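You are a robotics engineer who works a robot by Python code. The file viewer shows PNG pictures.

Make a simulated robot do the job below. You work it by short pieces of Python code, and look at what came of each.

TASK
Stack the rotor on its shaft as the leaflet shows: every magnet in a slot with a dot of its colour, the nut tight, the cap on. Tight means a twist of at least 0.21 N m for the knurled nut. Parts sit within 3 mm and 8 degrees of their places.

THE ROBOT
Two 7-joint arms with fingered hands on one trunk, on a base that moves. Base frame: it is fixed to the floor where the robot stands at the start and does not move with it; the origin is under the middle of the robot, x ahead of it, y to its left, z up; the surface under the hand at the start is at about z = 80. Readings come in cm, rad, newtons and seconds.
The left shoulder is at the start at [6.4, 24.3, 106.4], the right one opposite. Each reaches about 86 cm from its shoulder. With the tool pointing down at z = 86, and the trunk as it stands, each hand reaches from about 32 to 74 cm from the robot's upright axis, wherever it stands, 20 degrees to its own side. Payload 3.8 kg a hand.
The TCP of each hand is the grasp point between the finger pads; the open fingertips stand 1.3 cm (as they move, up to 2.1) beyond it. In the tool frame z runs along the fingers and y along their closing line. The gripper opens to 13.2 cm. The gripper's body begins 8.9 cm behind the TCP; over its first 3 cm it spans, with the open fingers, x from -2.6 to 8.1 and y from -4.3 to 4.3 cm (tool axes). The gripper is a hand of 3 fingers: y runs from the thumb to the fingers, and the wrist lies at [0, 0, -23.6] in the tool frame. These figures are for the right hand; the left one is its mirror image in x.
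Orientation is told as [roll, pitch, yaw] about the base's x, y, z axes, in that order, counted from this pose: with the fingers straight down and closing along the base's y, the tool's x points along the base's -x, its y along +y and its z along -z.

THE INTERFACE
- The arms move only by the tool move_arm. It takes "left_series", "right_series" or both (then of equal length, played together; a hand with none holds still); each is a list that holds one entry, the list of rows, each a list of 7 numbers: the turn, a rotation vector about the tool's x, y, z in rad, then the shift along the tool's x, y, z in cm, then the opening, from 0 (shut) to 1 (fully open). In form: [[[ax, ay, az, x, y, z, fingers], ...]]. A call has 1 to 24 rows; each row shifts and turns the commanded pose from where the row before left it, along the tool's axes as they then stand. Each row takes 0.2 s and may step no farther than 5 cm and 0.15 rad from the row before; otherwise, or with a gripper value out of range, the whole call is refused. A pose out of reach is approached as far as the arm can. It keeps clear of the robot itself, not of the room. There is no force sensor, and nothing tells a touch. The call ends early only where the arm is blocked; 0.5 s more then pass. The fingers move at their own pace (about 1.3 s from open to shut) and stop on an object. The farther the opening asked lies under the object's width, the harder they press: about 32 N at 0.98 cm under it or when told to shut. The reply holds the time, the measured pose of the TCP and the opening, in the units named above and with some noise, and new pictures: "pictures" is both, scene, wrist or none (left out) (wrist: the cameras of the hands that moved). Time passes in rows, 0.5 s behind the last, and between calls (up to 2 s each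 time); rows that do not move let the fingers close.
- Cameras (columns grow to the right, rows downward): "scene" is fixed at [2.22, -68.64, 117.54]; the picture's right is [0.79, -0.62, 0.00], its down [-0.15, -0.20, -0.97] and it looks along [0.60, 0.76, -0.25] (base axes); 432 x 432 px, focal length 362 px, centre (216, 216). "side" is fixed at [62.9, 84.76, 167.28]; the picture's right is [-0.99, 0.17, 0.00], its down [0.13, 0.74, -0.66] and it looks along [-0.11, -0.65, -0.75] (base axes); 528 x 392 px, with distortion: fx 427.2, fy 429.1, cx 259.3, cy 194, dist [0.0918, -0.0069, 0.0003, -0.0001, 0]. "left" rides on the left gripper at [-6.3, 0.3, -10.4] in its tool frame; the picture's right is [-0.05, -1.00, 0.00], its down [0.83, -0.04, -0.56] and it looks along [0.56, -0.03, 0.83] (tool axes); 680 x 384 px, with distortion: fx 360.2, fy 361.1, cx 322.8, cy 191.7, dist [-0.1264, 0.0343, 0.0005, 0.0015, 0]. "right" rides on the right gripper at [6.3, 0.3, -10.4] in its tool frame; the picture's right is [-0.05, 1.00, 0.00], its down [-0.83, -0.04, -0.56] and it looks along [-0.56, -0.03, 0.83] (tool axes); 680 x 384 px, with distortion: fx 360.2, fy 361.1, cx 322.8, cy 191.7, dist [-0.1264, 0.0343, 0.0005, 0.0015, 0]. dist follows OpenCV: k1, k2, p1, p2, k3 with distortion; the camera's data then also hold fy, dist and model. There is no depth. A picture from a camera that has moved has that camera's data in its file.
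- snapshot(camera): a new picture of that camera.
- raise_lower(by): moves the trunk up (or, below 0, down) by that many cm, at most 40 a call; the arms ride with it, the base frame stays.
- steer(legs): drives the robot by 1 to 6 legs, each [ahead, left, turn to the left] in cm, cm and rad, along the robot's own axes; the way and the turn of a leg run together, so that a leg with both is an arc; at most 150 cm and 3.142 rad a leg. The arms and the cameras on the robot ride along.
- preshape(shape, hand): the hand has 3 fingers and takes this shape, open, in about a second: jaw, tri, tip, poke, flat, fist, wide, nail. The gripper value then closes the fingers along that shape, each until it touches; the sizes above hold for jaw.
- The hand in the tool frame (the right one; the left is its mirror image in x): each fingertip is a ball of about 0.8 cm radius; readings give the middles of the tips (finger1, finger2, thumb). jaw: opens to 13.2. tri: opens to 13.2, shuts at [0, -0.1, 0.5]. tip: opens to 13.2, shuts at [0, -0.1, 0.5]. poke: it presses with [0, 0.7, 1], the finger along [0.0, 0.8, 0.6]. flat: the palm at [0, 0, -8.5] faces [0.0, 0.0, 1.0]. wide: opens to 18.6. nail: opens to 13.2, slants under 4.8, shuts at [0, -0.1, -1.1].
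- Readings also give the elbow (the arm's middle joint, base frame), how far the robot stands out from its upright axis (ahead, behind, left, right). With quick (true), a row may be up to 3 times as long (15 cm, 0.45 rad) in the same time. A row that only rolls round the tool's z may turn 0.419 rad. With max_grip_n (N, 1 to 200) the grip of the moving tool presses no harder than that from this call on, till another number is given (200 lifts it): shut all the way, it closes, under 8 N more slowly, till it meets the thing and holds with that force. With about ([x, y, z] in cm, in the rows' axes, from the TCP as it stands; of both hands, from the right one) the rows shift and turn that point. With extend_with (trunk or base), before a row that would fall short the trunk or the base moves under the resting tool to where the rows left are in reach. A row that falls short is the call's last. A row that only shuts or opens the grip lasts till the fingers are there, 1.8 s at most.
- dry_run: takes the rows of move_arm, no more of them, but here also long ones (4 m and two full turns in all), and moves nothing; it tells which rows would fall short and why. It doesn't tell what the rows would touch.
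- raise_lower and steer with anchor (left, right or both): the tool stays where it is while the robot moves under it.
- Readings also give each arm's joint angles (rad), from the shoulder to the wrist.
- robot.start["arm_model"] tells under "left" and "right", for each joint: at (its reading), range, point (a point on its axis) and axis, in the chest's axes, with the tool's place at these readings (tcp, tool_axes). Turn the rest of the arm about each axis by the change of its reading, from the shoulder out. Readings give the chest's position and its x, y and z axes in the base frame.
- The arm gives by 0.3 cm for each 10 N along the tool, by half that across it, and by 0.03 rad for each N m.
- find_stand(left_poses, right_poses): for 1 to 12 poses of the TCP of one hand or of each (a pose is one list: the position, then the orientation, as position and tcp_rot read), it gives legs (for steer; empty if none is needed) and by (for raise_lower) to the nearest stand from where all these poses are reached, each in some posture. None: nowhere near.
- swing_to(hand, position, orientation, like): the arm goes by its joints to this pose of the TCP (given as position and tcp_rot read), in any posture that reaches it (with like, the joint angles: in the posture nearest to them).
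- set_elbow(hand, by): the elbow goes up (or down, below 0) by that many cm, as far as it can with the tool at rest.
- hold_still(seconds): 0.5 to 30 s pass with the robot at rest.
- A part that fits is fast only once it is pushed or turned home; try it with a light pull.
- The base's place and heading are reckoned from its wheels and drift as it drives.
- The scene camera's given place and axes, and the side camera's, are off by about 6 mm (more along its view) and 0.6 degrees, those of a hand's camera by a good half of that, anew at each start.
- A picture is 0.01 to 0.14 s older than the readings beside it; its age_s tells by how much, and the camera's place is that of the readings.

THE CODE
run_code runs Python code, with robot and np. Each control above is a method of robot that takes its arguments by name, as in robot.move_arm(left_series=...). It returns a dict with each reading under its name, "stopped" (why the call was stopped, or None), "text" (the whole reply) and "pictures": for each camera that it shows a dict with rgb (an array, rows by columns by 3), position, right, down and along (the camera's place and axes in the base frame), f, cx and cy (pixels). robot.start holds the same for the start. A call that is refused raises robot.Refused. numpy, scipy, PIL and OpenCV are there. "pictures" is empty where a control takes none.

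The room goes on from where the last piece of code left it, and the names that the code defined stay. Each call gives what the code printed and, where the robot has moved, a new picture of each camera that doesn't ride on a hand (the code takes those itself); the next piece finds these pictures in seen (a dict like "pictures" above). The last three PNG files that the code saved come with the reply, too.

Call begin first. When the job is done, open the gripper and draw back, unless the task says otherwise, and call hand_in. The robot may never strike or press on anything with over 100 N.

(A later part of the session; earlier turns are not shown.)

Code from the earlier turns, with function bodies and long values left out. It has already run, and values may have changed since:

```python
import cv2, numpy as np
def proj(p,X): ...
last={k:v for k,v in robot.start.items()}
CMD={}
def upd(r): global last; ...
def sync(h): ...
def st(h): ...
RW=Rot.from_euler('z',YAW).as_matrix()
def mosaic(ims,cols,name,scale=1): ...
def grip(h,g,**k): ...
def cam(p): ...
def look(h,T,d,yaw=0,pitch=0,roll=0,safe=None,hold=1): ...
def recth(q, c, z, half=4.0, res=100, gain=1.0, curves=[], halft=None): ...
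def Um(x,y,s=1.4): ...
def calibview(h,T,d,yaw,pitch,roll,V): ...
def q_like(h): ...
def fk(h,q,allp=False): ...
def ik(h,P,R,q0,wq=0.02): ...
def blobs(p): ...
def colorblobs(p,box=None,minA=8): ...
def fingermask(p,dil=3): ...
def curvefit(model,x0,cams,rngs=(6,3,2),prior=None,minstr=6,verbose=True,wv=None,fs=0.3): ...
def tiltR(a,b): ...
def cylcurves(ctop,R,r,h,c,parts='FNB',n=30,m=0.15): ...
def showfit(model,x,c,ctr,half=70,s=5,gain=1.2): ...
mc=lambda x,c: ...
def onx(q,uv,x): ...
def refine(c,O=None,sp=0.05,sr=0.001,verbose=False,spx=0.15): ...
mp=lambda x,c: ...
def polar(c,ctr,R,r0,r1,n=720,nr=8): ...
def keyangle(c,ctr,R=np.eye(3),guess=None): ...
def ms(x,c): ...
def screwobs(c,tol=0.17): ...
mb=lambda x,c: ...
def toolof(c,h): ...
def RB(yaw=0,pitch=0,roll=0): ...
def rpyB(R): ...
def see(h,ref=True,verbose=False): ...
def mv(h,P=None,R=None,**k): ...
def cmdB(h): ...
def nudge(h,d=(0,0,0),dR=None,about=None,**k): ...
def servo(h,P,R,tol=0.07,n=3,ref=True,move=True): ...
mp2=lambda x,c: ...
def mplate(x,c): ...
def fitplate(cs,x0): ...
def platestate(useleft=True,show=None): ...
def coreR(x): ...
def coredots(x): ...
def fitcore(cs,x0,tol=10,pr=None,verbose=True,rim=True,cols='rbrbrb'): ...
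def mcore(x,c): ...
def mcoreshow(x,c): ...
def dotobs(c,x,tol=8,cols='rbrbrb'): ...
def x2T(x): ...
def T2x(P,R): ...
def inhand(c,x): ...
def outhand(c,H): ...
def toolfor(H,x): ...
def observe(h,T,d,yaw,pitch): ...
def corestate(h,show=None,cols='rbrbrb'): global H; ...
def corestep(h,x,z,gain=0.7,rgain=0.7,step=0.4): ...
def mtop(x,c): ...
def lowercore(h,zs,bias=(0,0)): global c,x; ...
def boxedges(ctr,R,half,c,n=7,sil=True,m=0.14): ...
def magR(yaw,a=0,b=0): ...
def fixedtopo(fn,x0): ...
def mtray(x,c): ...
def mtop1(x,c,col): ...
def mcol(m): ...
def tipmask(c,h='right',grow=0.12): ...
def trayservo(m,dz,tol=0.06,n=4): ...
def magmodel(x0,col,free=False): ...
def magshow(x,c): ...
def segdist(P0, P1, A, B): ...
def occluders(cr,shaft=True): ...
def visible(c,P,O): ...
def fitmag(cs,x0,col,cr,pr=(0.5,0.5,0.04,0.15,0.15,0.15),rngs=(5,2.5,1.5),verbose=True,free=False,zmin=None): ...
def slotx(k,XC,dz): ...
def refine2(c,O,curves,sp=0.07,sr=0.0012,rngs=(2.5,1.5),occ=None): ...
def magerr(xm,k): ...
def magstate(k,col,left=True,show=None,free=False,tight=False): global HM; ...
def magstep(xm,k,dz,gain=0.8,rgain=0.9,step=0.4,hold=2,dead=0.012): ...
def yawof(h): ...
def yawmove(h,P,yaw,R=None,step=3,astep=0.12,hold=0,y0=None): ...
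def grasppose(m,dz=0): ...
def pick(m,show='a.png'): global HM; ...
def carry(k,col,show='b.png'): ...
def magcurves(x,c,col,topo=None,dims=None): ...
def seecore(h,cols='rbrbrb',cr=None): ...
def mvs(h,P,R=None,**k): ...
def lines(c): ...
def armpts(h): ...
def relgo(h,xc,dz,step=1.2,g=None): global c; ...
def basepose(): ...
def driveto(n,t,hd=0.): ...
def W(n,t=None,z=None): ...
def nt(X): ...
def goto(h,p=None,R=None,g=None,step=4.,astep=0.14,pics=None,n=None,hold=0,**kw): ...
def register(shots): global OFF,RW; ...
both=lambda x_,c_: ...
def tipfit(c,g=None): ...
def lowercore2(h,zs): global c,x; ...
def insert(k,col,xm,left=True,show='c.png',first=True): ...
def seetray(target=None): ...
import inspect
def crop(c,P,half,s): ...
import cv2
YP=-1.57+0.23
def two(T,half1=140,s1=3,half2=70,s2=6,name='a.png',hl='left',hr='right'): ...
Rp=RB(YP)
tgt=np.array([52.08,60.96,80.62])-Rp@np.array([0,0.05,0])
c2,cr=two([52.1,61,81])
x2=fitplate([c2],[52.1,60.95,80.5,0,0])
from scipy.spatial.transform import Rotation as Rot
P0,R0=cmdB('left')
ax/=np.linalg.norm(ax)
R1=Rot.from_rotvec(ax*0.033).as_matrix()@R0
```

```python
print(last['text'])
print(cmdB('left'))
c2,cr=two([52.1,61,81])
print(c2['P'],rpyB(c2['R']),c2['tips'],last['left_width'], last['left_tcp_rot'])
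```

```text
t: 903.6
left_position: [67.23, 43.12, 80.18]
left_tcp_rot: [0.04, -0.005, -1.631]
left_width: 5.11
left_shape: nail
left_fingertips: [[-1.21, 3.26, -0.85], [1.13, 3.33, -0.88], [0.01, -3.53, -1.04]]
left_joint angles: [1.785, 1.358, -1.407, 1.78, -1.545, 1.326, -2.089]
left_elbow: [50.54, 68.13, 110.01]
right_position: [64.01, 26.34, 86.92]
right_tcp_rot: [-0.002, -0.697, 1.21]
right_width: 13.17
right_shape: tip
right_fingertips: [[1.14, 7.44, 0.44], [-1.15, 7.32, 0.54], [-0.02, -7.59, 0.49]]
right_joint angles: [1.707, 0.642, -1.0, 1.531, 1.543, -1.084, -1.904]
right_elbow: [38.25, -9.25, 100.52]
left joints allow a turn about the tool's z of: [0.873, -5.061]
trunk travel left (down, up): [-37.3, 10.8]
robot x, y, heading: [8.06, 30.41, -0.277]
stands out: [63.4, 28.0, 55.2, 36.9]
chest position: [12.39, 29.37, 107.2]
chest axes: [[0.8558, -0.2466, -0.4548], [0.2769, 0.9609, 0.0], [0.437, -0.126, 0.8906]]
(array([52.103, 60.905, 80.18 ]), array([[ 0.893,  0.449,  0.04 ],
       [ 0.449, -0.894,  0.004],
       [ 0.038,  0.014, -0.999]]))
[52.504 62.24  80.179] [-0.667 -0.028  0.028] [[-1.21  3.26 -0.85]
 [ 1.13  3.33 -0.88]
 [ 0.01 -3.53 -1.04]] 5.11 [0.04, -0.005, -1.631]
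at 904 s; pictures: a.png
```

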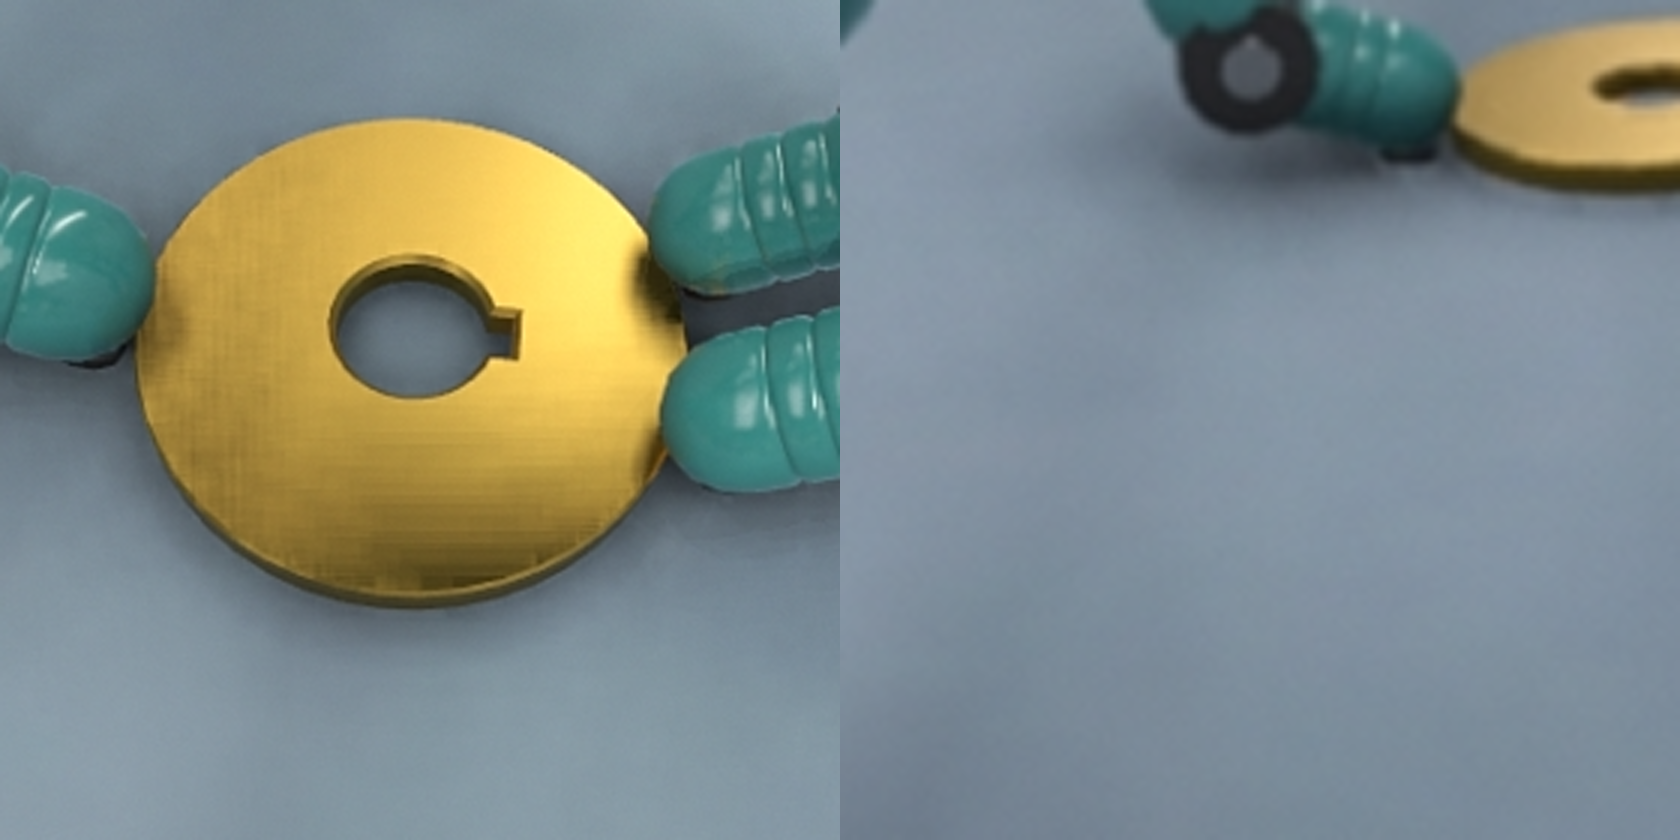

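```python
import types,dis
used={}
def gl(co):
    s=set(i.argval for i in dis.get_instructions(co) if i.opname in('LOAD_GLOBAL',))
    for k in co.co_consts:
        if isinstance(k,types.CodeType): s|=gl(k)
    return s
for n_,f_ in list(globals().items()):
    if isinstance(f_,types.FunctionType) and f_.__code__.co_filename.startswith('code'):
        for g_ in gl(f_.__code__): used.setdefault(g_,[]).append(n_)
mine=['R0','P0','R1','c0','c1','c2','a','b','r','R','u','ax','cp','tgt','Rp','xp','x2','ims','crop','two','Rot','c','cl','cr','f','g','P','yaw','pitch','YP','Image']
for m_ in mine:
    if m_ in used: print(m_,used[m_])
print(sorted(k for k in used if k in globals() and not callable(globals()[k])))
```

```text
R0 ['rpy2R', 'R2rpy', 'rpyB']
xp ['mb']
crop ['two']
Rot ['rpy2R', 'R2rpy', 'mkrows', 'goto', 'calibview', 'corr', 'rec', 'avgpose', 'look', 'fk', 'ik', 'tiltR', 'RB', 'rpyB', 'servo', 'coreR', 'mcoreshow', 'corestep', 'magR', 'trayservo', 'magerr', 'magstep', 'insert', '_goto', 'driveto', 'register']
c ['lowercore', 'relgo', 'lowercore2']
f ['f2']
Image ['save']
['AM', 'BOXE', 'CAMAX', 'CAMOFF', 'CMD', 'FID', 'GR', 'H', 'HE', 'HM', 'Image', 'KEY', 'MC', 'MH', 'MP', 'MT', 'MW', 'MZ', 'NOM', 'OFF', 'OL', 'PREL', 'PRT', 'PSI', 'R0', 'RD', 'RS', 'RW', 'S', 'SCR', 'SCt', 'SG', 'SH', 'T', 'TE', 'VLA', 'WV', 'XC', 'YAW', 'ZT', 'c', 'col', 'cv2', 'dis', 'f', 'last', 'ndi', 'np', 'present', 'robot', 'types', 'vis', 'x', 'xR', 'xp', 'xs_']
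at 904 s; pictures: none, as the robot has not moved
```

```python
R0=np.diag([-1.,1,-1])
print(CMD['left'])
sync('left'); print(cmdB('left'), rpyB(cmdB('left')[1]))
print(rpyB(R1))
print(CMD['left'], type(CMD['left']))
```

```text
(array([67.23, 43.12, 80.18]), array([[ 0.985,  0.17 ,  0.04 ],
       [ 0.17 , -0.985, -0.007],
       [ 0.038,  0.014, -0.999]]))
(array([52.103, 60.905, 80.18 ]), array([[-0.232,  0.972,  0.04 ],
       [ 0.973,  0.232,  0.004],
       [-0.005,  0.04 , -0.999]])) [-1.336 -0.005  0.04 ]
[-1.34   0.     0.033]
(array([67.23, 43.12, 80.18]), array([[ 0.06 ,  0.997,  0.04 ],
       [ 0.998, -0.06 , -0.007],
       [-0.005,  0.04 , -0.999]])) <class 'tuple'>
at 904 s; pictures: none, as the robot has not moved
```

```python
CMD['left']=(W(P0+np.array([0,0,-0.28])),RW@R1)
print(cmdB('left'))
grip('left',0.0,max_grip_n=5)
c2,cr=two([52.1,61,81])
x2=fitplate([c2],[52.1,60.95,80.5,0,0])
print(c2['P'],rpyB(c2['R']), c2['R'].T@(x2[:3]-c2['P']),c2['tips'],last['left_width'])
```

```text
(array([52.031, 60.949, 80.04 ]), array([[-0.229,  0.973,  0.032],
       [ 0.973,  0.229,  0.008],
       [ 0.   ,  0.033, -0.999]]))
fit [52.057 60.939 80.637  0.016  0.003] n 63 mad 0.13
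[51.991 60.951 80.199] [-1.336 -0.005  0.039] [-0.029  0.078 -0.434] [[-1.21  3.26 -0.85]
 [ 1.16  3.25 -0.87]
 [ 0.04 -3.35 -1.  ]] 5.04
at 905 s; pictures: scene, side, a.png
```

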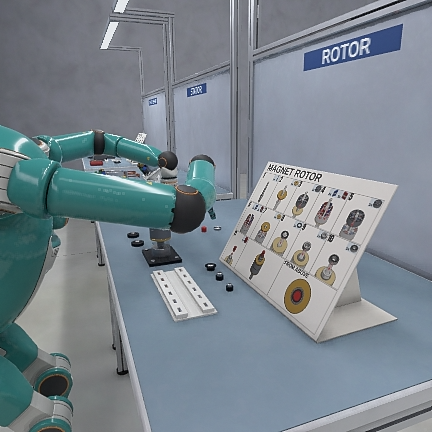

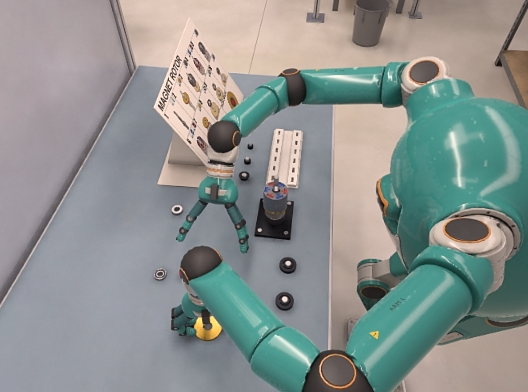

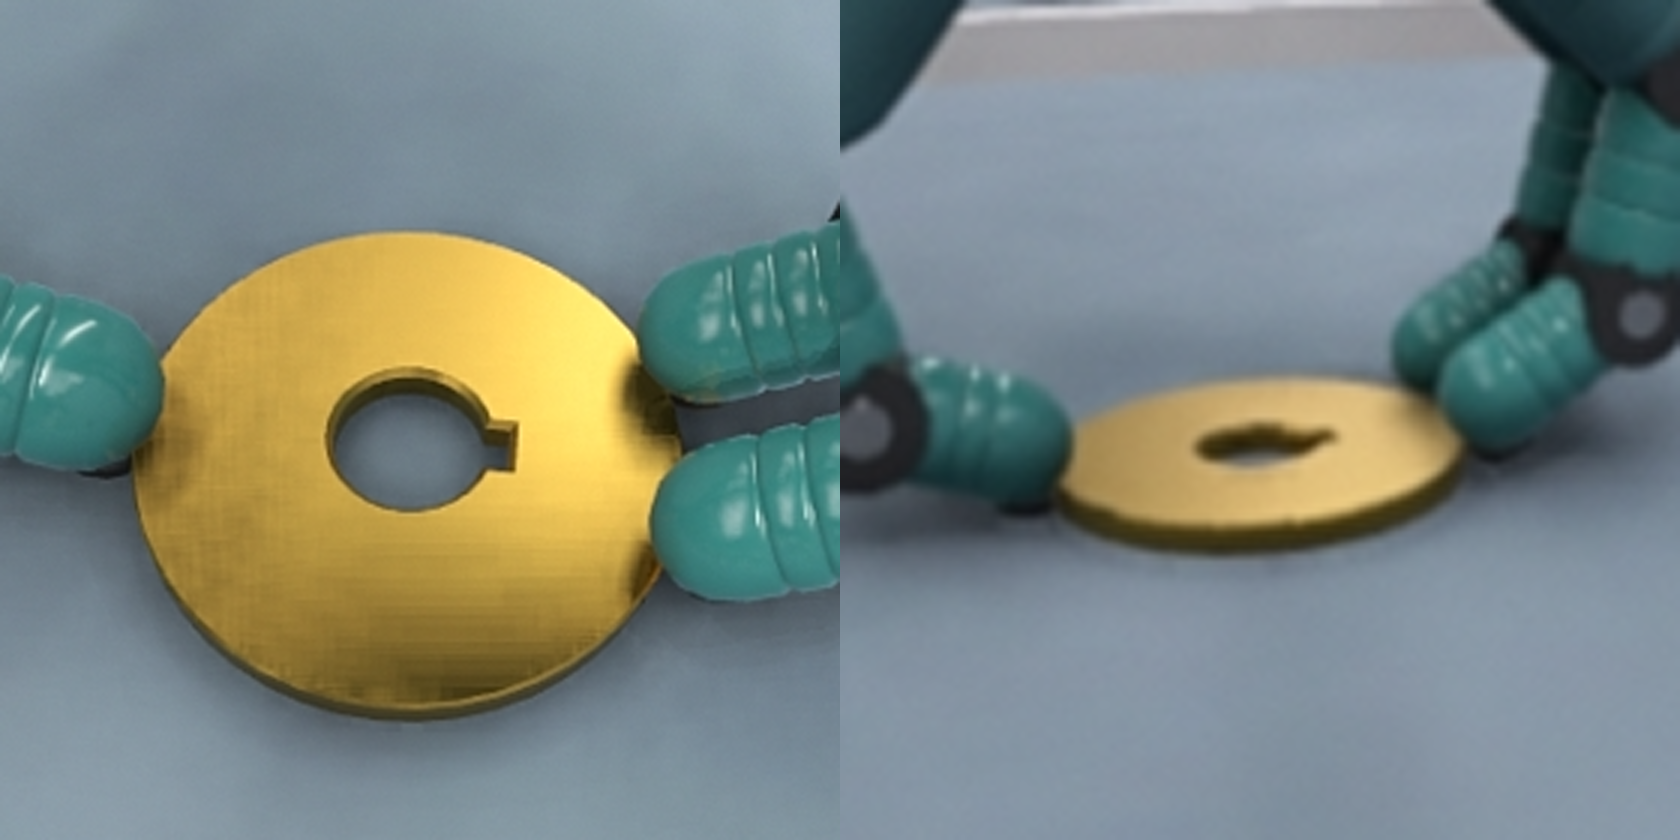

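```python
grip('left',0.0,max_grip_n=8)
nudge('left',[0,0,0.9],step=0.3)
c2,cr=two([52.1,61,81.5])
x2=fitplate([c2],[52.1,60.95,81.3,0,0])
print(c2['P'],rpyB(c2['R']), c2['R'].T@(x2[:3]-c2['P']),c2['tips'],last['left_width'])
```

```text
fit [51.944 60.993 81.467  0.006 -0.053] n 65 mad 0.14
[51.993 61.    81.09 ] [-1.337 -0.005  0.042] [ 0.003 -0.034 -0.379] [[-1.22  3.17 -0.98]
 [ 1.18  3.29 -0.97]
 [ 0.04 -3.35 -1.  ]] 5.02
at 906 s; pictures: scene, side, a.png
```

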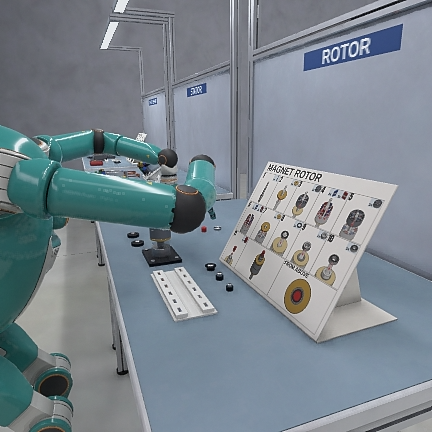

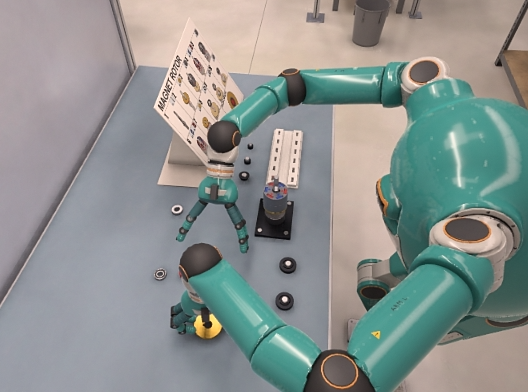

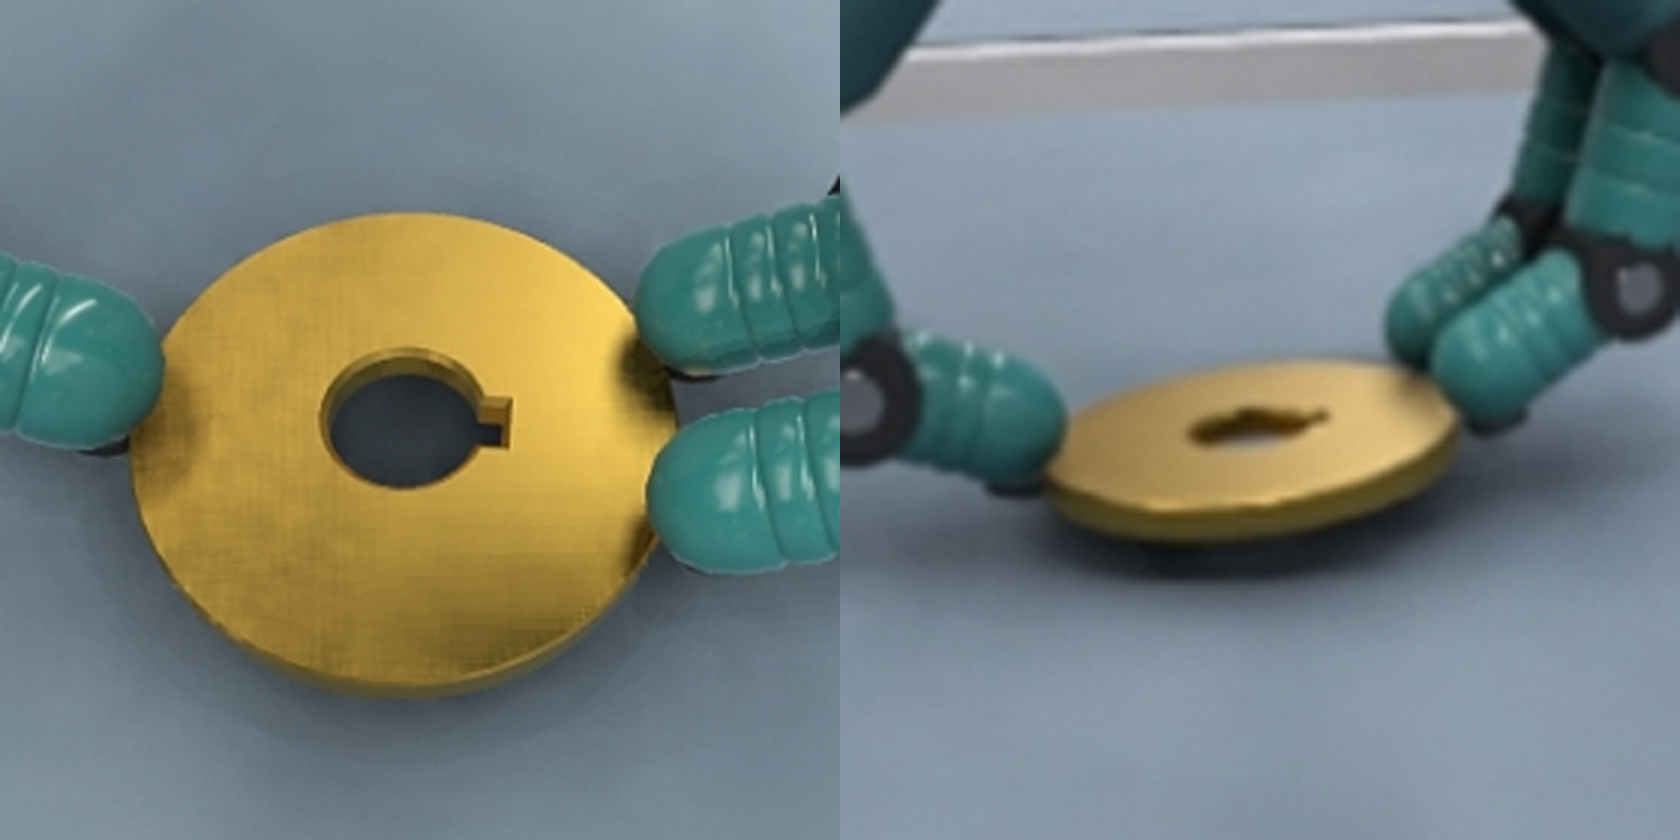

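```python
def relplate(c,x):
    Rt=tiltR(x[3],x[4]) if len(inspect.signature(tiltR).parameters)==2 else tiltR(x[3:5])
    return np.round(c['R'].T@(x[:3]-c['P']),3), np.round(c['R'].T@Rt[:,2],3)
print(relplate(c2,x2))
for i_ in range(3):
    upd(robot.hold_still(seconds=3))
    c2=see('left',ref=False)
    x2=fitplate([c2],x2)
    print(relplate(c2,x2),last['left_width'])
c2,cr=two([52.1,61,81.5])
```

```text
(array([ 0.003, -0.034, -0.379]), array([ 0.001, -0.01 , -1.   ]))
fit [51.981 61.001 81.466  0.007 -0.039] n 64 mad 0.18
(array([-0.015, -0.002, -0.386]), array([-0.003,  0.003, -1.   ])) 5.02
fit [52.016 60.986 81.494  0.005 -0.028] n 63 mad 0.16
(array([-0.038,  0.03 , -0.412]), array([-0.004,  0.014, -1.   ])) 5.0
fit [52.046 60.999 81.478  0.006 -0.023] n 63 mad 0.13
(array([-0.032,  0.061, -0.395]), array([-0.005,  0.018, -1.   ])) 5.03
at 915 s; pictures: scene, side, a.png
```

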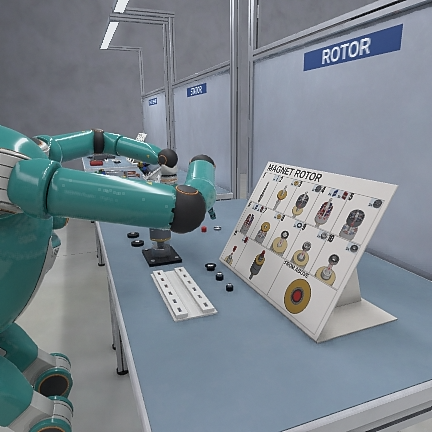

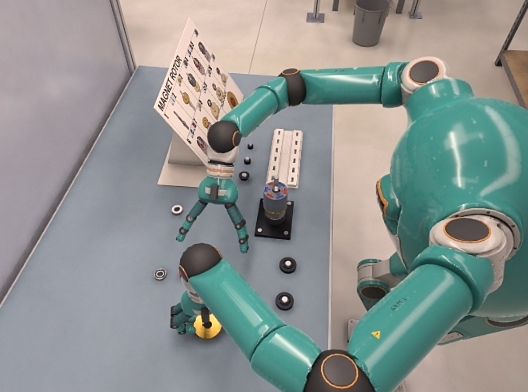

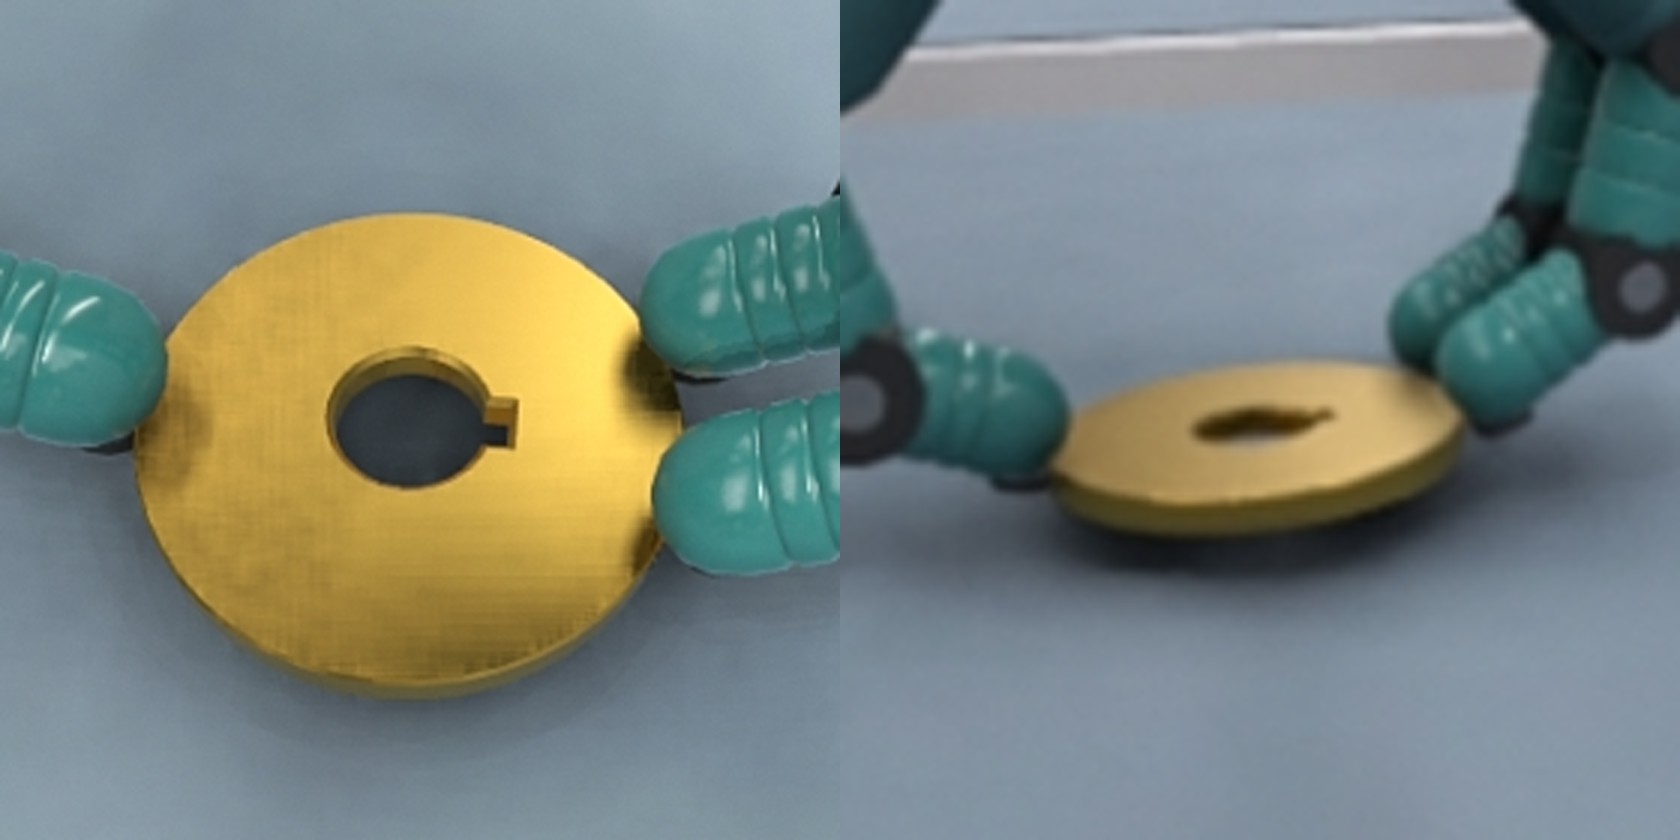

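```python
mvs('right',[53,40,104],RB(1.5,-0.6))
mvs('right',[43,21,104],RB(1.57,-0.55))
mvs('right',[41,22.5,98],RB(1.57,-0.55))
nudge('left',[0,0,0.8],step=0.3)
yawmove('left',[50.5,59,82.0],1.558,step=0.6,astep=0.1)
c2=see('left')
xg=np.r_[c2['P']+c2['R']@np.array([-0.03,0.06,-0.4]),0,0]
x2=fitplate([c2],xg)
print(relplate(c2,x2),last['left_width'],keyangle(c2,x2[:3],guess=180), st('left'))
a=showfit(mplate,x2,c2,x2[:3],half=140,s=3)
mosaic([np.array(a)],1,'a.png')
```

```text
fit [50.598 59.017 82.578 -0.006 -0.008] n 64 mad 0.10
left [65.21, 41.77, 82.13] [-0.002, 0.002, 1.264] w 4.99 q [1.834, 1.347, -1.419, 1.817, -1.491, 1.372, 0.855] elb [50.65, 67.4, 111.36]
(array([ 0.004,  0.034, -0.381]), array([-0.003,  0.006, -1.   ])) 4.99 (np.float64(247.50000000000003), np.float32(50.5)) None
at 927 s; pictures: scene, side, a.png
```

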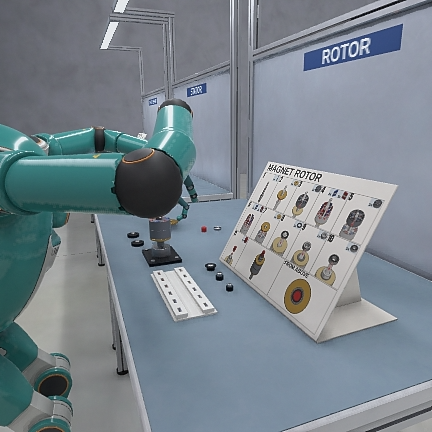

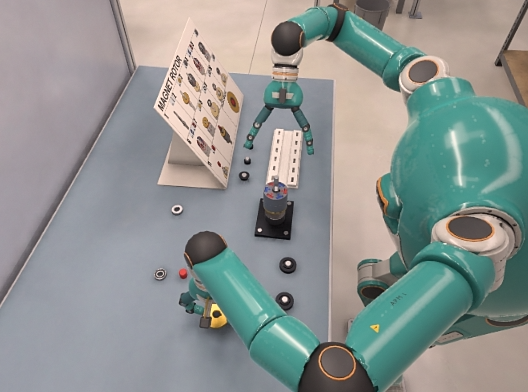

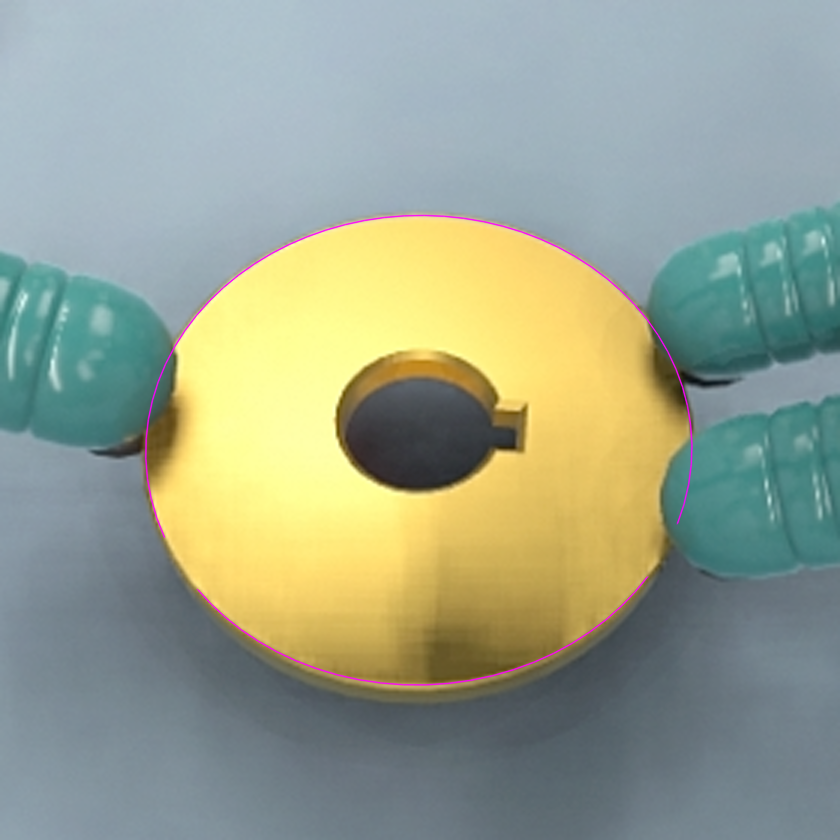

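```python
def rectp(c,ctr,Rm=np.eye(3),half=1.6,res=250):
    g_=np.arange(-half,half,1/res)+0.5/res
    A,B=np.meshgrid(g_,g_)   # cols: -t (right), rows: -n (down)
    pts=np.array(ctr)+(-B.ravel())[:,None]*Rm[:,0]+(-A.ravel())[:,None]*Rm[:,1]
    uv=np.array(proj(c,pts)).reshape(-1,2).astype(np.float32)
    return cv2.remap(c['rgb'],uv[:,0].reshape(A.shape),uv[:,1].reshape(A.shape),cv2.INTER_CUBIC)
def grid(im,half,res,stepc=0.25,rings=()):
    im=im.copy(); m=int(half*res)
    cv2.line(im,(m,0),(m,2*m),(255,0,255),1); cv2.line(im,(0,m),(2*m,m),(255,0,255),1)
    for k in (-1,1): cv2.line(im,(m+int(k*stepc*res),0),(m+int(k*stepc*res),2*m),(0,255,255),1)
    for r_ in rings: cv2.circle(im,(m,m),int(r_*res),(0,255,0),1)
    return im
im=grid(rectp(c2,x2[:3]),1.6,250,rings=(0.82,0.92))
mosaic([im],1,'a.png')
print(rpyB(c2['R']))
```

```text
[ 1.56   0.003 -0.002]
at 927 s; pictures: a.png
```

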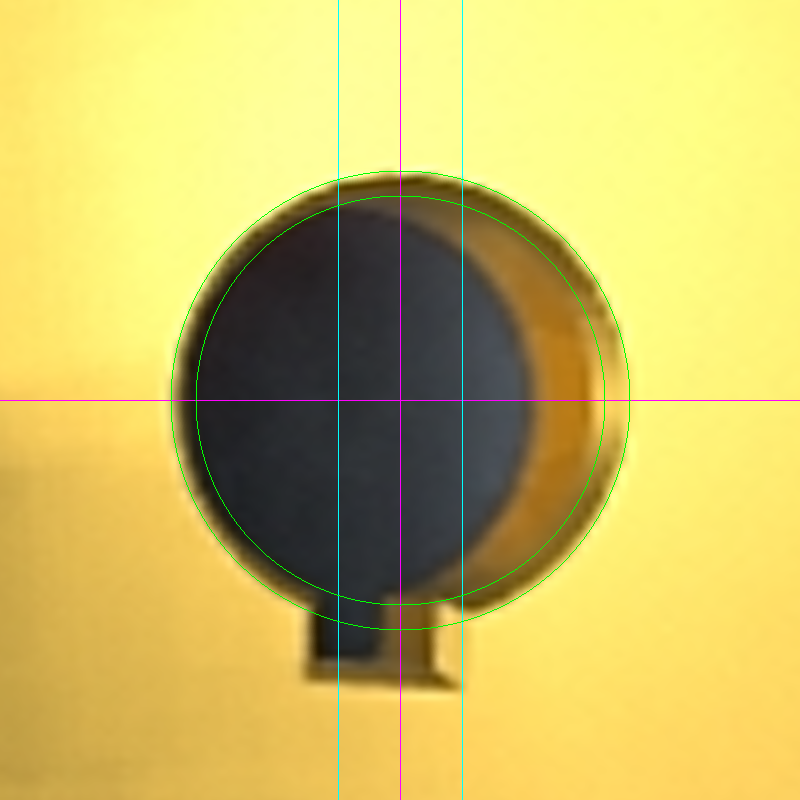

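```python
RK=RB(1.604)
mv('left',[48,48,90],RK,step=1.2)
mv('left',[43,38,98],RK,step=1.2)
mv('left',[40.95,30.62,97.0],RK,step=0.8)
def pl2(show=True,half=140):
    cl=see('left'); cr=see('right')
    xg=np.r_[cl['P']+cl['R']@np.array([-0.0,0.04,-0.39]),0,0]
    xl=fitplate([cl],xg)
    xr=fitplate([cr],xl)
    xb=fitplate([cl,cr],xl)
    print('rel',relplate(cl,xl),'tool',np.round(cl['P'],2),rpyB(cl['R']))
    if show:
        a=showfit(mplate,xl,cl,xl[:3],half=half,s=3); b=showfit(mplate,xr,cr,xr[:3],half=half//2+14,s=5)
        mosaic([np.array(a),np.array(b)],2,'a.png')
    return cl,cr,xl,xr,xb
cl,cr,xl,xr,xb=pl2()
print(tipfit(cl),tipfit(cr))
```

```text
fit [41.007 30.64  97.656 -0.007 -0.025] n 59 mad 0.16
fit [40.98  31.136 97.276  0.031 -0.015] n 66 mad 0.17
fit [41.03  30.606 97.574 -0.026 -0.008] n 98 mad 0.26
rel (array([-0.038,  0.071, -0.413]), array([-0.006,  0.021, -1.   ])) tool [41.08 30.6  97.24] [ 1.6    0.002 -0.003]
[40.965 30.593] [40.554 30.428]
at 935 s; pictures: scene, side, a.png
```

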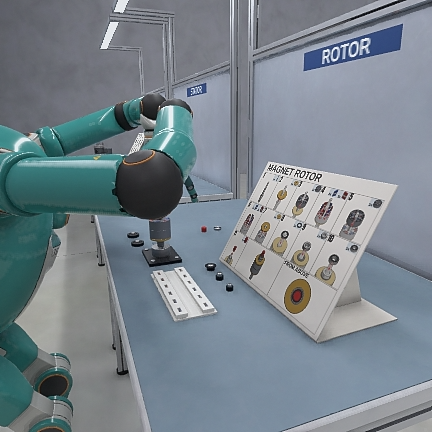

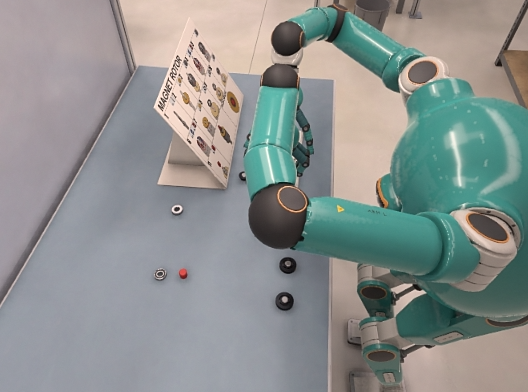

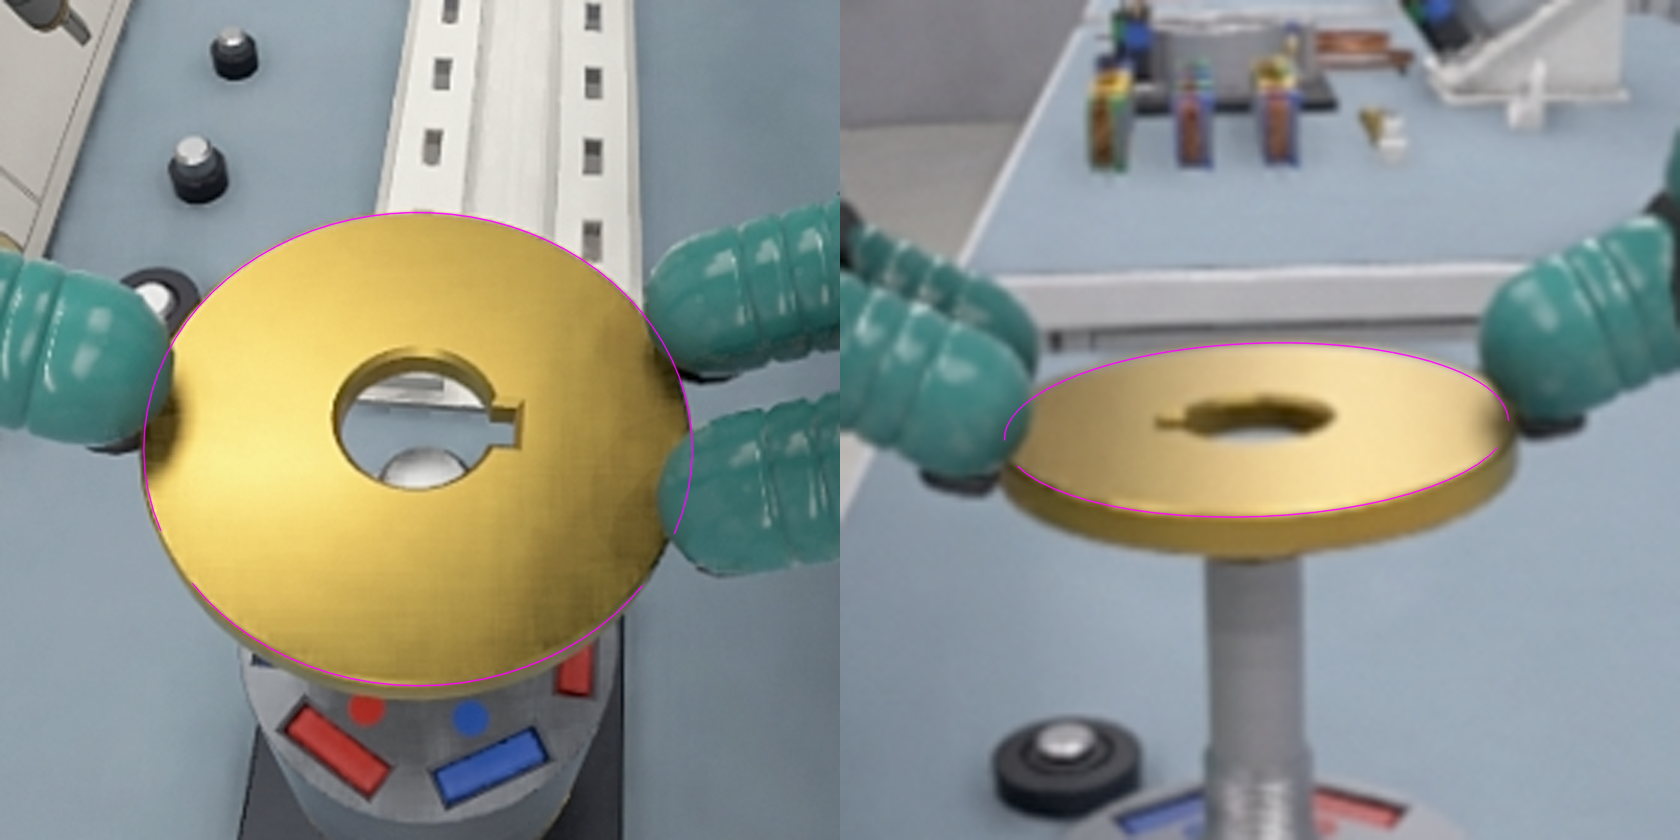

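```python
nudge('left',[-0.06,0,-0.6],step=0.3)
nudge('left',[0,0,-1.0],step=0.25)
cl,cr,xl,xr,xb=pl2()
print(tipfit(cl),tipfit(cr))
```

```text
fit [40.988 30.714 95.925 -0.009 -0.021] n 57 mad 0.16
fit [40.987 31.059 95.624  0.028 -0.012] n 64 mad 0.20
fit [41.001 30.69  95.871 -0.02  -0.013] n 101 mad 0.21
rel (array([-0.04 ,  0.067, -0.414]), array([-0.007,  0.018, -1.   ])) tool [41.06 30.67 95.51] [ 1.599  0.003 -0.003]
[40.939 30.663] [40.89  30.435]
at 937 s; pictures: scene, side, a.png
```

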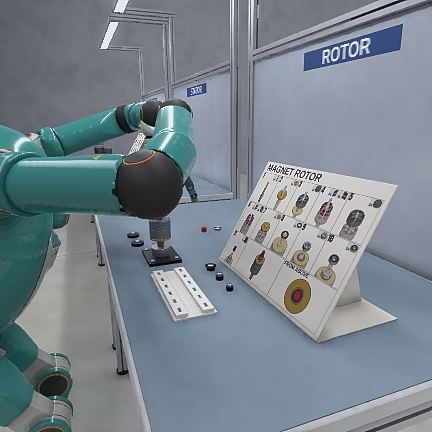

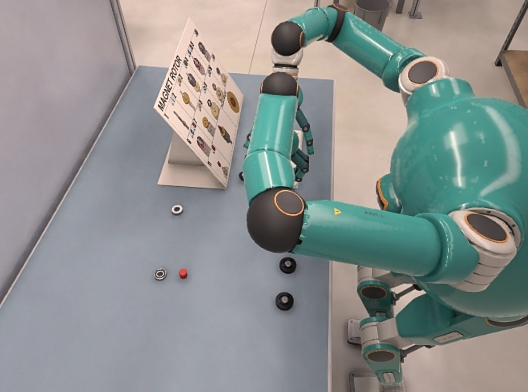

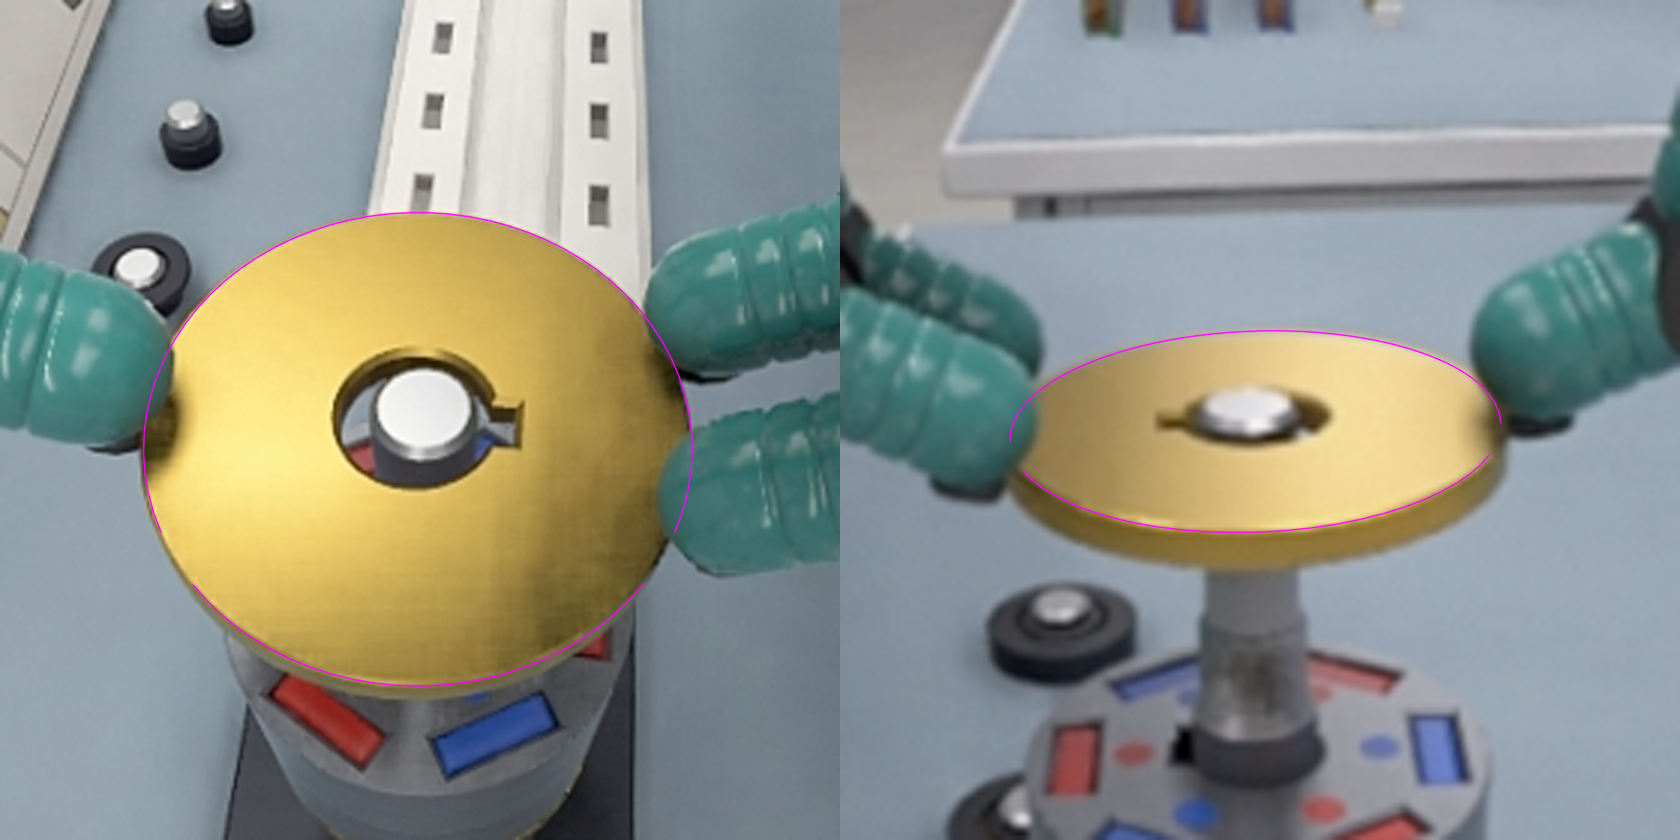

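```python
nudge('left',[-0.08,-0.03,-0.6],step=0.3)
nudge('left',[0,0,-1.4],step=0.3)
cl,cr,xl,xr,xb=pl2()
print(tipfit(cl),tipfit(cr))
```

```text
fit [40.753 30.649 93.865 -0.013 -0.019] n 60 mad 0.14
fit [40.761 31.125 93.464  0.039 -0.011] n 54 mad 0.23
fit [40.762 30.63  93.824 -0.021 -0.014] n 94 mad 0.21
rel (array([-0.033,  0.065, -0.396]), array([-0.01 ,  0.017, -1.   ])) tool [40.82 30.62 93.47] [ 1.601  0.004 -0.002]
[40.917 30.645] [40.885 30.477]
at 939 s; pictures: scene, side, a.png
```

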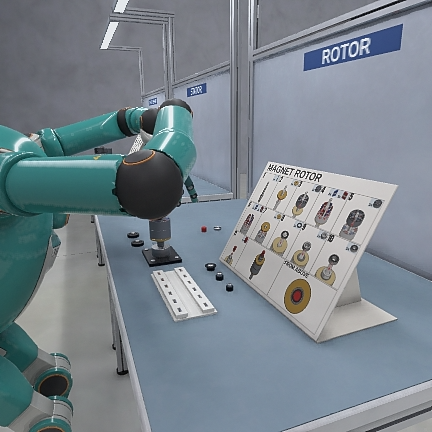

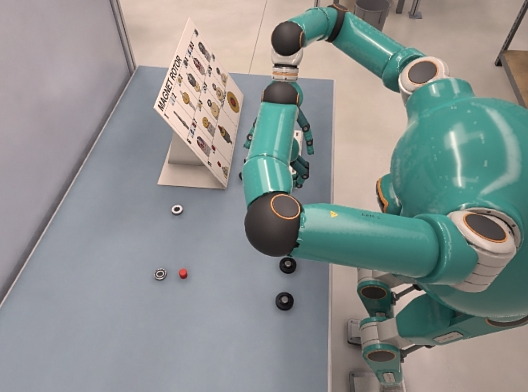

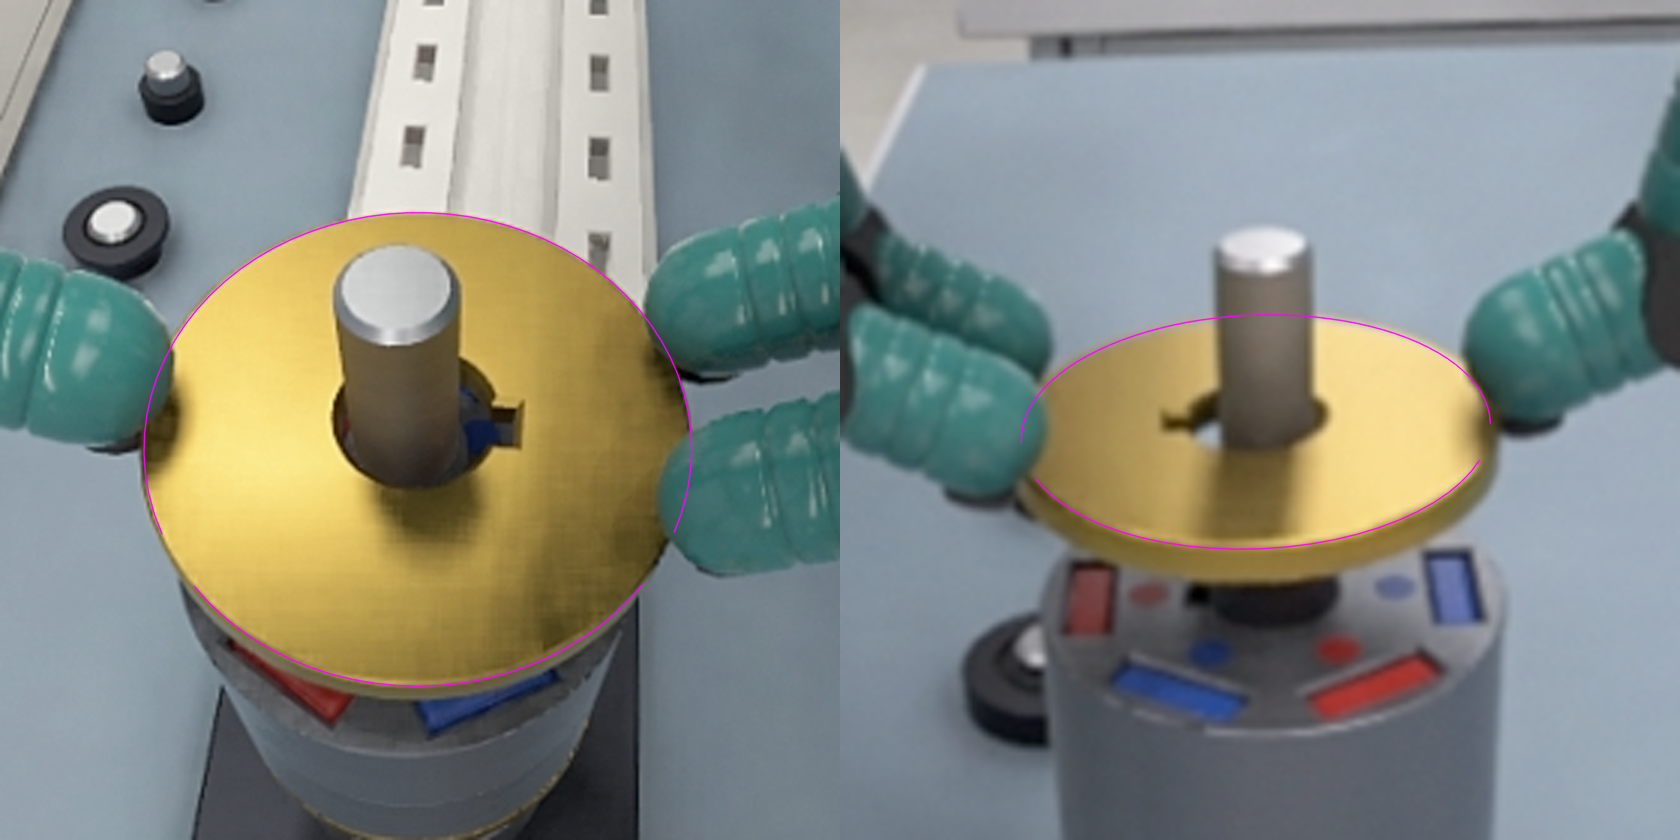

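```python
nudge('left',[0.11,0.0,0],step=0.3)
cl,cr,xl,xr,xb=pl2(False)
e_=np.array([40.93,30.63])-xb[:2]; print(e_)
nudge('left',[0.5*e_[0],0.5*e_[1],-1.2],step=0.2)
cl,cr,xl,xr,xb=pl2()
print(tipfit(cl),tipfit(cr))
```

```text
fit [40.938 30.692 93.957 -0.008 -0.024] n 61 mad 0.17
fit [40.973 30.997 93.635  0.033 -0.012] n 55 mad 0.17
fit [40.949 30.662 93.897 -0.019 -0.02 ] n 95 mad 0.20
rel (array([-0.044,  0.074, -0.417]), array([-0.006,  0.022, -1.   ])) tool [41.01 30.65 93.54] [ 1.601  0.003 -0.002]
[-0.019 -0.032]
fit [40.932 30.738 92.806 -0.009 -0.021] n 53 mad 0.17
fit [40.949 31.283 92.279  0.017 -0.03 ] n 45 mad 0.16
fit [40.938 30.68  92.69  -0.032 -0.024] n 90 mad 0.23
rel (array([-0.043,  0.073, -0.416]), array([-0.007,  0.019, -1.   ])) tool [41.01 30.7  92.39] [ 1.6    0.003 -0.002]
[40.865 30.647] [40.886 30.471]
at 941 s; pictures: scene, side, a.png
```

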